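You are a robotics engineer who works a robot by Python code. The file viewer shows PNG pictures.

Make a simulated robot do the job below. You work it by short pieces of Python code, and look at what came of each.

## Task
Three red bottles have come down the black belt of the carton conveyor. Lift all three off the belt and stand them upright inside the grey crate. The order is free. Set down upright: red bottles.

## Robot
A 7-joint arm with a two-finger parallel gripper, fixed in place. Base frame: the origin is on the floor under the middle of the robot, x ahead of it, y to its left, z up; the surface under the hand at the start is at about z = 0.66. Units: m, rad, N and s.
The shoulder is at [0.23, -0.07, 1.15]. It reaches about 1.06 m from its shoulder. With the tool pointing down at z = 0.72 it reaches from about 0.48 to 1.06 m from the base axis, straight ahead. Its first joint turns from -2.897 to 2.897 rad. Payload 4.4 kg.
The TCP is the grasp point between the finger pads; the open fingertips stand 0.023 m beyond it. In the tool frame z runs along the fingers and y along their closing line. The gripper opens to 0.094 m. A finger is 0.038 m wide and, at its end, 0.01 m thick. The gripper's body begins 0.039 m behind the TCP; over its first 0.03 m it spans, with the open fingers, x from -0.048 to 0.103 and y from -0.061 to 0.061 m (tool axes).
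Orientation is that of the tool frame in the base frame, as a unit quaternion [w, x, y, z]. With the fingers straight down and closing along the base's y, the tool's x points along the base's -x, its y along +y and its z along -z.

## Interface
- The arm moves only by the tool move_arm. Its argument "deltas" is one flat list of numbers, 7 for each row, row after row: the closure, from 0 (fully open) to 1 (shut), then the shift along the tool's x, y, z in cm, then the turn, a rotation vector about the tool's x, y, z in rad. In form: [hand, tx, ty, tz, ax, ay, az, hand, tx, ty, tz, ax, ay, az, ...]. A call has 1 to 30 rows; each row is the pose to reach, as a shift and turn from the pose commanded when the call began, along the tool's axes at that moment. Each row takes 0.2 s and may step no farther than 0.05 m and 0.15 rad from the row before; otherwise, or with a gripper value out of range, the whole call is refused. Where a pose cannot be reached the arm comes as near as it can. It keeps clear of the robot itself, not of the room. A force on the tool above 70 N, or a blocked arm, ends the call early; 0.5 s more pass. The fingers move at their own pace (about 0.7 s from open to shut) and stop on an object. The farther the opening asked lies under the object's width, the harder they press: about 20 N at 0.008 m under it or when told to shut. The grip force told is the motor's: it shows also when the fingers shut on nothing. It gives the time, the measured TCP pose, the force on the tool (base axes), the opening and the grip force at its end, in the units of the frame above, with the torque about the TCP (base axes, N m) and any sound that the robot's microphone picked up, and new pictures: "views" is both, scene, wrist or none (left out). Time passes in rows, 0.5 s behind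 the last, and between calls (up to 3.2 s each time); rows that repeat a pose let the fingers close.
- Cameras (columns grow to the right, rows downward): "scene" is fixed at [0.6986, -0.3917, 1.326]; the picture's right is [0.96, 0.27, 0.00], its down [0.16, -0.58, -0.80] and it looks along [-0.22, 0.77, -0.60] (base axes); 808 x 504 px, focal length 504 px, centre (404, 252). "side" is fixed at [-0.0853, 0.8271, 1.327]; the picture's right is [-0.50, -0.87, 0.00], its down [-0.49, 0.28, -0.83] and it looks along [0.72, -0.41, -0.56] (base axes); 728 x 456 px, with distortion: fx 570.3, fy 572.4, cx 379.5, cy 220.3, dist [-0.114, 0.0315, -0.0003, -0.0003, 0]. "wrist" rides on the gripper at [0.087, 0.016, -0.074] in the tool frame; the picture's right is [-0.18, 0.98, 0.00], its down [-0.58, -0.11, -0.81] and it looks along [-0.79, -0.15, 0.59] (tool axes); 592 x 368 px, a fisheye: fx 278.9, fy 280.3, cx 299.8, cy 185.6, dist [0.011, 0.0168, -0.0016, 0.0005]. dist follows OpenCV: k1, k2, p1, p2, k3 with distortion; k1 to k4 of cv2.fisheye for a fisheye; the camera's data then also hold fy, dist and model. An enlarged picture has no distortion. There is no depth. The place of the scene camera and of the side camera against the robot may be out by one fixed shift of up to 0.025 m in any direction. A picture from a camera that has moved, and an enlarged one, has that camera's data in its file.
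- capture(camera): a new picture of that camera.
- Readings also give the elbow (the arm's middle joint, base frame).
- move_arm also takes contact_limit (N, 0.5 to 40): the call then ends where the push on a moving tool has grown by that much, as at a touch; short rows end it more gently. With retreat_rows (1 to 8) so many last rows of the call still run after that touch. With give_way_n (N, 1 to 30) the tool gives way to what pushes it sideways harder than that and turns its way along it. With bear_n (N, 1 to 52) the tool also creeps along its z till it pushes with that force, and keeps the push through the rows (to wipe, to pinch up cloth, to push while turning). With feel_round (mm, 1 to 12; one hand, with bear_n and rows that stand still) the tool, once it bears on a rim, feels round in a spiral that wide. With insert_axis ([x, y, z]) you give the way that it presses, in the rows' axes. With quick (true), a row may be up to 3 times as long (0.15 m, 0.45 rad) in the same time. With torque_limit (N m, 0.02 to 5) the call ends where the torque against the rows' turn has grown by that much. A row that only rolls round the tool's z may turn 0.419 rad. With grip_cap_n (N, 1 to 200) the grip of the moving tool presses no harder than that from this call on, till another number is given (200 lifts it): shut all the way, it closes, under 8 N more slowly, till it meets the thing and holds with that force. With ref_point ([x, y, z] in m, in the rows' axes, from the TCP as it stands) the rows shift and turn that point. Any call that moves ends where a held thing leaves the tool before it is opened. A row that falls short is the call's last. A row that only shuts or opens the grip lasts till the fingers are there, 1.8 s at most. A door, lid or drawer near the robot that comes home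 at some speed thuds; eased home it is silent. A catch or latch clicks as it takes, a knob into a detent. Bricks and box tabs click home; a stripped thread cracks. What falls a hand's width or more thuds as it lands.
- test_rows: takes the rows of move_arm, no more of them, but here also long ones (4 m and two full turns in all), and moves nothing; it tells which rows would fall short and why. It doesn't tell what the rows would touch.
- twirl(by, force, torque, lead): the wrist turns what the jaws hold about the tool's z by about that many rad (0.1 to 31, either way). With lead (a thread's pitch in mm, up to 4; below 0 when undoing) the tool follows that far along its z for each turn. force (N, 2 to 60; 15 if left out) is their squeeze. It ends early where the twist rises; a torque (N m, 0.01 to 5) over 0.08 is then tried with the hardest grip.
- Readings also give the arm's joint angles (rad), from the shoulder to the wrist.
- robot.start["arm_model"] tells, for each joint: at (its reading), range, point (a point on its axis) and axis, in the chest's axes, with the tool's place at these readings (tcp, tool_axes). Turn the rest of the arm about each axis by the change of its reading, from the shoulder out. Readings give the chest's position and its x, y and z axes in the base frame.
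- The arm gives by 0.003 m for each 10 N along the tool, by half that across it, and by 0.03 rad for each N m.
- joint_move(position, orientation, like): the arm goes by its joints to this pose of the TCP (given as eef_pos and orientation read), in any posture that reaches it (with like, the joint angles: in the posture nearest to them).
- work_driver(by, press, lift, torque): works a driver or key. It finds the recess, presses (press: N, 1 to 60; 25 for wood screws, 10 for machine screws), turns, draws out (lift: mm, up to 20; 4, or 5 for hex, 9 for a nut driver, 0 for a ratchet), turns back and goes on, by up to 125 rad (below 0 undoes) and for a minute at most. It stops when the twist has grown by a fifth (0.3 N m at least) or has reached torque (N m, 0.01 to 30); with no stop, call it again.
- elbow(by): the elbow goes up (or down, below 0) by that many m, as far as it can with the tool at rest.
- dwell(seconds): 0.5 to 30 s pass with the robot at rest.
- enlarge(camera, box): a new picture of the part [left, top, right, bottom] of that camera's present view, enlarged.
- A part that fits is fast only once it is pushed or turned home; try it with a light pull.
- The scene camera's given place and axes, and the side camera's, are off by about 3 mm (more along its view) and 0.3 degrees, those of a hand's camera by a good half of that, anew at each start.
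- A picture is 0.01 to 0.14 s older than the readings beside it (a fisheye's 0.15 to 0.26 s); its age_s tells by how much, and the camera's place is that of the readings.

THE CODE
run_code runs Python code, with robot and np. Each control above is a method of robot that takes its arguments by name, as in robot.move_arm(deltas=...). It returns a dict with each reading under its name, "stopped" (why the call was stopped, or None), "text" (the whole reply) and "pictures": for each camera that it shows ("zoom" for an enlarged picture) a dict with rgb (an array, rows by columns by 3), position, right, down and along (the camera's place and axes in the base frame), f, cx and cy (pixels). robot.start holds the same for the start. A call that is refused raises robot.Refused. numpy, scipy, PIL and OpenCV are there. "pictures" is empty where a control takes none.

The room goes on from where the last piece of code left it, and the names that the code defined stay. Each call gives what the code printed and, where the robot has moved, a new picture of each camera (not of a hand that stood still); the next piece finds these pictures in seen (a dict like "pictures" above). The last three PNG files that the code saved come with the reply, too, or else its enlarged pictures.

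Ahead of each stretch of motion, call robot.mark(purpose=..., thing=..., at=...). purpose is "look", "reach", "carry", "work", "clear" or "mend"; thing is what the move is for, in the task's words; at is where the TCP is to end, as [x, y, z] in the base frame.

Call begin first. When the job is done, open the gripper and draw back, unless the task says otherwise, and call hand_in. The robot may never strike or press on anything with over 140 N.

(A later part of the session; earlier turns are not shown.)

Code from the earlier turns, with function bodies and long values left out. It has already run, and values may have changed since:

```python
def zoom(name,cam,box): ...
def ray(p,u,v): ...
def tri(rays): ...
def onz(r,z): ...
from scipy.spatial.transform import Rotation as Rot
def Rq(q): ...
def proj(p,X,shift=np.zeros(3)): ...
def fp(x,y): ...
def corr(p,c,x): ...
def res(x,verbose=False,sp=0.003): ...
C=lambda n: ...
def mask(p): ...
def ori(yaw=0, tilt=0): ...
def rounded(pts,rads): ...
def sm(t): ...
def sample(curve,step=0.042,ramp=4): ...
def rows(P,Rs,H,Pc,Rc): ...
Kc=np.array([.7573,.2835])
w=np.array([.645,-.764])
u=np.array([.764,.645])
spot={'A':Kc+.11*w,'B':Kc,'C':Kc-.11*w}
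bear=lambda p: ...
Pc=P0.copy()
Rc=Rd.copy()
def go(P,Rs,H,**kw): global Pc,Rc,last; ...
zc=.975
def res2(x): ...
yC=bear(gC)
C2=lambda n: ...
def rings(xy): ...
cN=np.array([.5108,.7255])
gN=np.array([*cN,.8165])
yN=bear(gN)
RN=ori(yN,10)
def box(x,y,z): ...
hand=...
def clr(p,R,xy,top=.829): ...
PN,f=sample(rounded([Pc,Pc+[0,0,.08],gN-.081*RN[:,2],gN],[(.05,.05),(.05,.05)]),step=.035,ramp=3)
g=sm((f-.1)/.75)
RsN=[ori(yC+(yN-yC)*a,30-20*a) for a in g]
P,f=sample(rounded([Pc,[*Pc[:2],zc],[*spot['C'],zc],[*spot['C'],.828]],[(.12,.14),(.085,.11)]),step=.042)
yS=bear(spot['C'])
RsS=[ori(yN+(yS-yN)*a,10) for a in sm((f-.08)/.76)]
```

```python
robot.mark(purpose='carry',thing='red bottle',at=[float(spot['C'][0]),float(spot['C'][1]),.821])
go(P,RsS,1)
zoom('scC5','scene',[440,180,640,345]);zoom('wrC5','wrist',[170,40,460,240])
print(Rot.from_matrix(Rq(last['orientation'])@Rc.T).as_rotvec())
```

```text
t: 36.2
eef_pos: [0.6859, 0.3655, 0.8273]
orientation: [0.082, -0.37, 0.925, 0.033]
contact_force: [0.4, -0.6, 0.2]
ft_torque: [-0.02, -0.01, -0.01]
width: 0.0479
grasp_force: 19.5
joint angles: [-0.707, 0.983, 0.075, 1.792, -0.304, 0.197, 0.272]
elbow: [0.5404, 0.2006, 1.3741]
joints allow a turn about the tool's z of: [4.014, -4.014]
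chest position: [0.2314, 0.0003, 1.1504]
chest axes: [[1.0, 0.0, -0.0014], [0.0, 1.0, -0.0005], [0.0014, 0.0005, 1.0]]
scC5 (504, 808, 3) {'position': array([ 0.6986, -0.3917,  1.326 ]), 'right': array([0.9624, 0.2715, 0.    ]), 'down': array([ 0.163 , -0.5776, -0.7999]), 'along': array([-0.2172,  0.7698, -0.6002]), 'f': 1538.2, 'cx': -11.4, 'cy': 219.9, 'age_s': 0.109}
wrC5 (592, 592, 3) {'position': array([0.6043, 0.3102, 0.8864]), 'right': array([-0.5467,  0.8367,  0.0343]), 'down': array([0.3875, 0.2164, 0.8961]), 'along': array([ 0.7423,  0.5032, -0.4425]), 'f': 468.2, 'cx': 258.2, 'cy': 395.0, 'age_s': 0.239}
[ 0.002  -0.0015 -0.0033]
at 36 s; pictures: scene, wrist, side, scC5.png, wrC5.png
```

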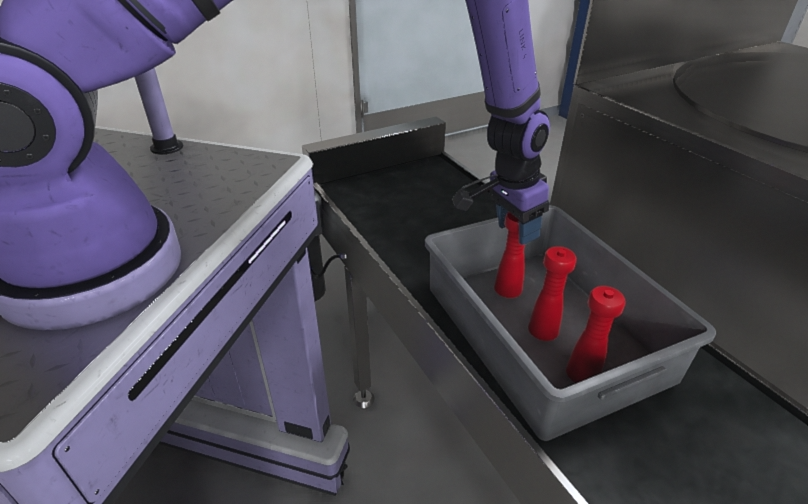

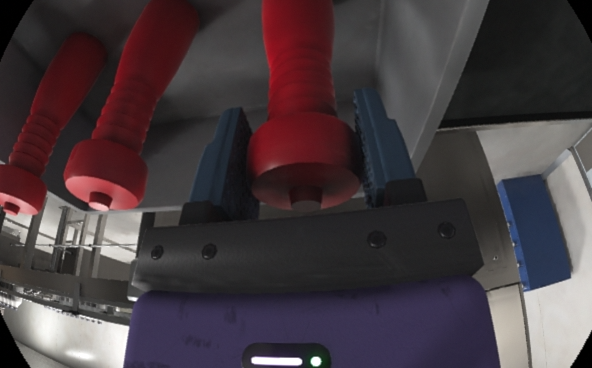

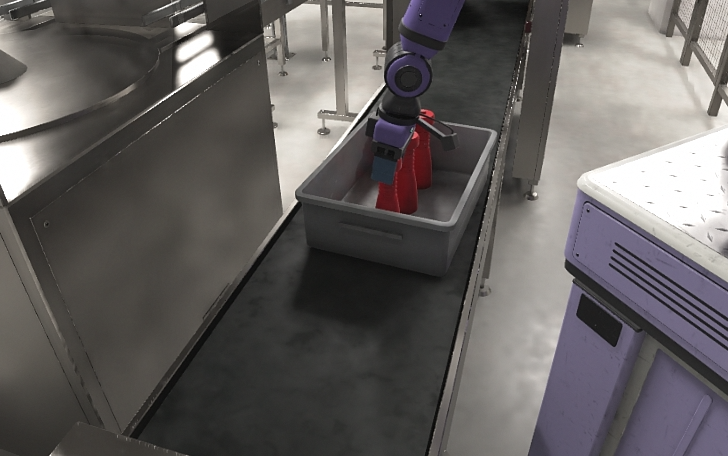

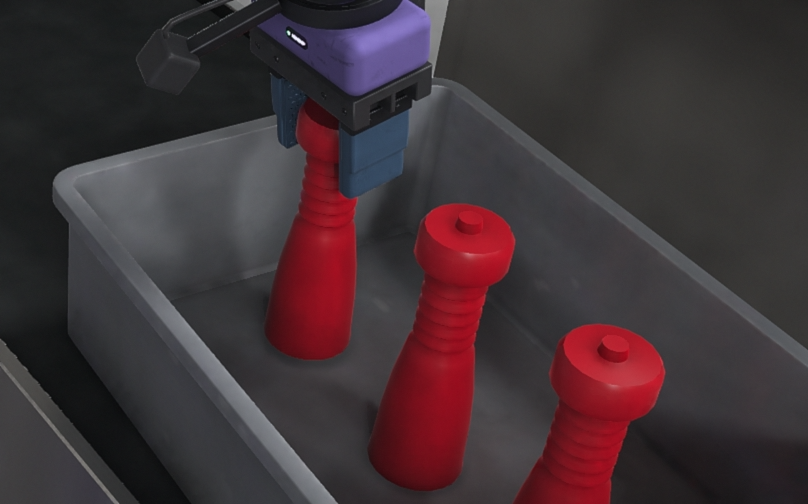

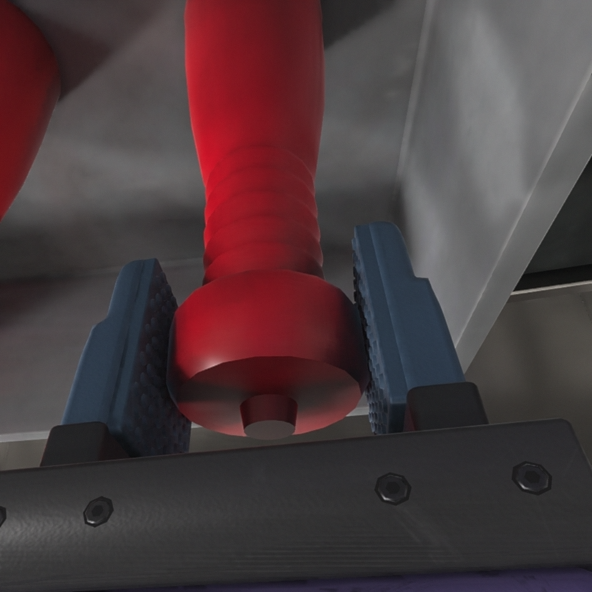

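```python
P=np.array([Pc-[0,0,d] for d in np.arange(.002,.0161,.002)])
go(P,Rc,1,contact_limit=3)
assert last['stopped'] and .8185<last['eef_pos'][2]<.8235
Pc[:2]=spot['C']
end=Pc-.15*Rc[:,2]
robot.mark(purpose='clear',thing='red bottle',at=[float(v) for v in end])
go([Pc],Rc,0)
assert last['width']>.085
P,f=sample(np.array([Pc,end]),step=.04,ramp=3)
go(P,Rc,0)
zoom('scK9','scene',[400,195,740,450]);zoom('siK9','side',[280,100,520,285])
```

```text
t: 37.8
eef_pos: [0.6863, 0.367, 0.8208]
orientation: [0.082, -0.37, 0.925, 0.033]
contact_force: [1.2, -0.3, 1.3]
ft_torque: [-0.03, 0.0, 0.03]
width: 0.0479
grasp_force: 19.7
joint angles: [-0.712, 0.997, 0.07, 1.787, -0.302, 0.188, 0.274]
elbow: [0.5418, 0.2022, 1.3653]
joints allow a turn about the tool's z of: [4.014, -4.014]
chest position: [0.2314, 0.0003, 1.1504]
chest axes: [[1.0, 0.0, -0.0014], [0.0, 1.0, -0.0005], [0.0014, 0.0005, 1.0]]
stopped in row 6: the force on the tool changed by as much as was asked; the commanded pose now lies on the row's line, as far along as the tool got
t: 38.6
eef_pos: [0.686, 0.3672, 0.8205]
orientation: [0.081, -0.37, 0.925, 0.032]
contact_force: [-0.2, 0.6, 0.8]
mean force: [-0.12, -0.09, 0.28]
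ft_torque: [0.0, 0.0, 0.03]
width: 0.0938
grasp_force: 0.1
joint angles: [-0.712, 0.997, 0.07, 1.787, -0.302, 0.19, 0.274]
elbow: [0.5418, 0.2022, 1.3653]
joints allow a turn about the tool's z of: [4.014, -4.014]
chest position: [0.2314, 0.0003, 1.1504]
chest axes: [[1.0, 0.0, -0.0014], [0.0, 1.0, -0.0006], [0.0014, 0.0006, 1.0]]
t: 40.2
eef_pos: [0.6674, 0.3494, 0.9685]
orientation: [0.081, -0.37, 0.925, 0.032]
contact_force: [0.7, 0.7, -0.1]
ft_torque: [-0.03, 0.02, 0.0]
width: 0.0938
grasp_force: 0.1
joint angles: [-0.653, 0.7, 0.145, 1.925, -0.269, 0.358, 0.237]
elbow: [0.4908, 0.1362, 1.4781]
joints allow a turn about the tool's z of: [4.014, -4.014]
chest position: [0.2313, 0.0002, 1.1504]
chest axes: [[1.0, 0.0001, -0.0013], [-0.0001, 1.0, -0.0004], [0.0013, 0.0004, 1.0]]
scK9 (504, 808, 3) {'position': array([ 0.6986, -0.3917,  1.326 ]), 'right': array([0.9624, 0.2715, 0.    ]), 'down': array([ 0.163 , -0.5776, -0.7999]), 'along': array([-0.2172,  0.7698, -0.6002]), 'f': 995.3, 'cx': 75.9, 'cy': 112.7, 'age_s': 0.104}
siK9 (453, 728, 3) {'position': array([-0.0853,  0.8271,  1.327 ]), 'right': array([-0.4966, -0.868 ,  0.    ]), 'down': array([-0.4851,  0.2776, -0.8292]), 'along': array([ 0.7197, -0.4118, -0.5589]), 'f': 1387.8, 'cx': 313.0, 'cy': 295.1, 'age_s': 0.1}
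at 40 s; pictures: scene, wrist, side, scK9.png, siK9.png
```

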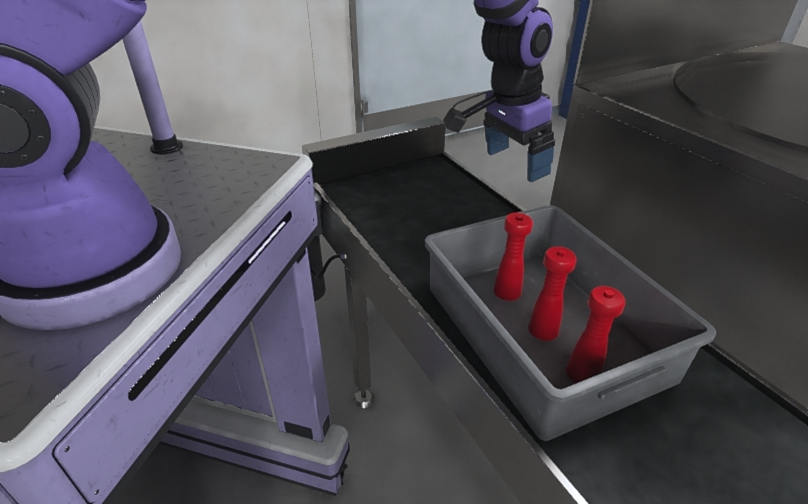

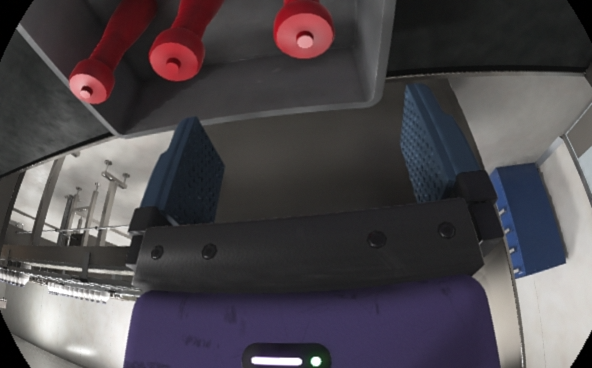

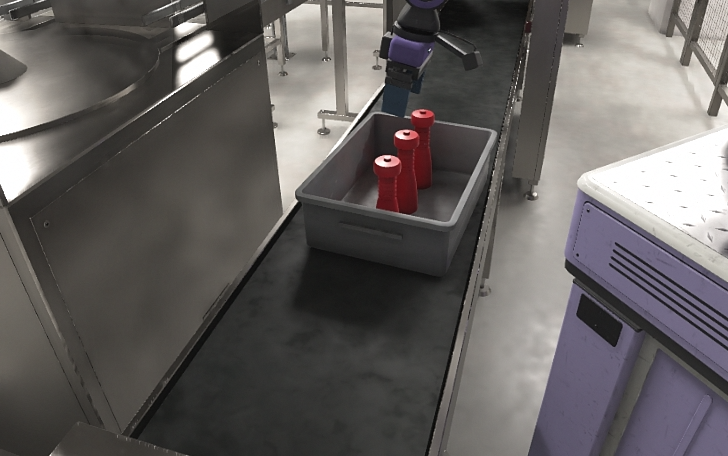

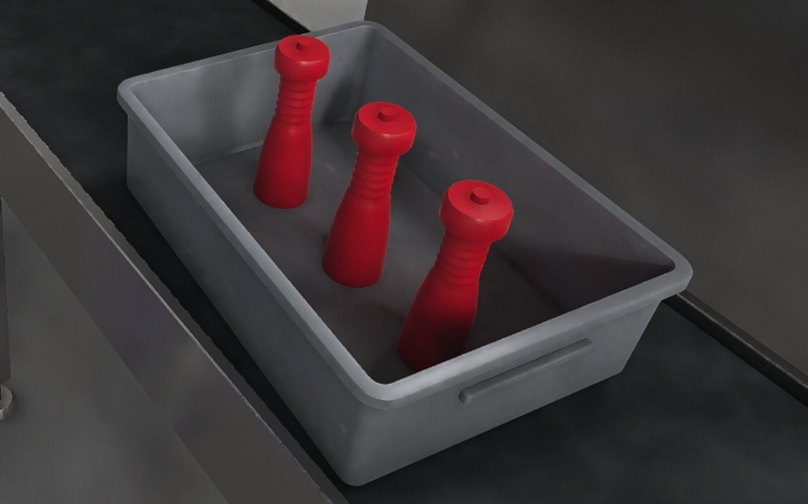

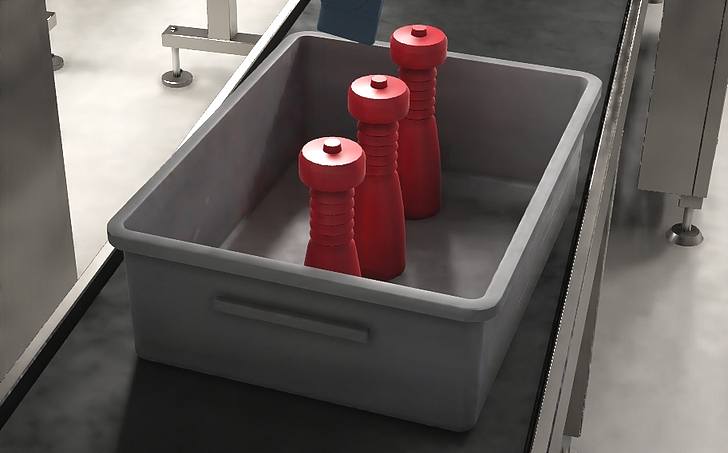

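Request:
hand_in()

```text
Handed in.
```

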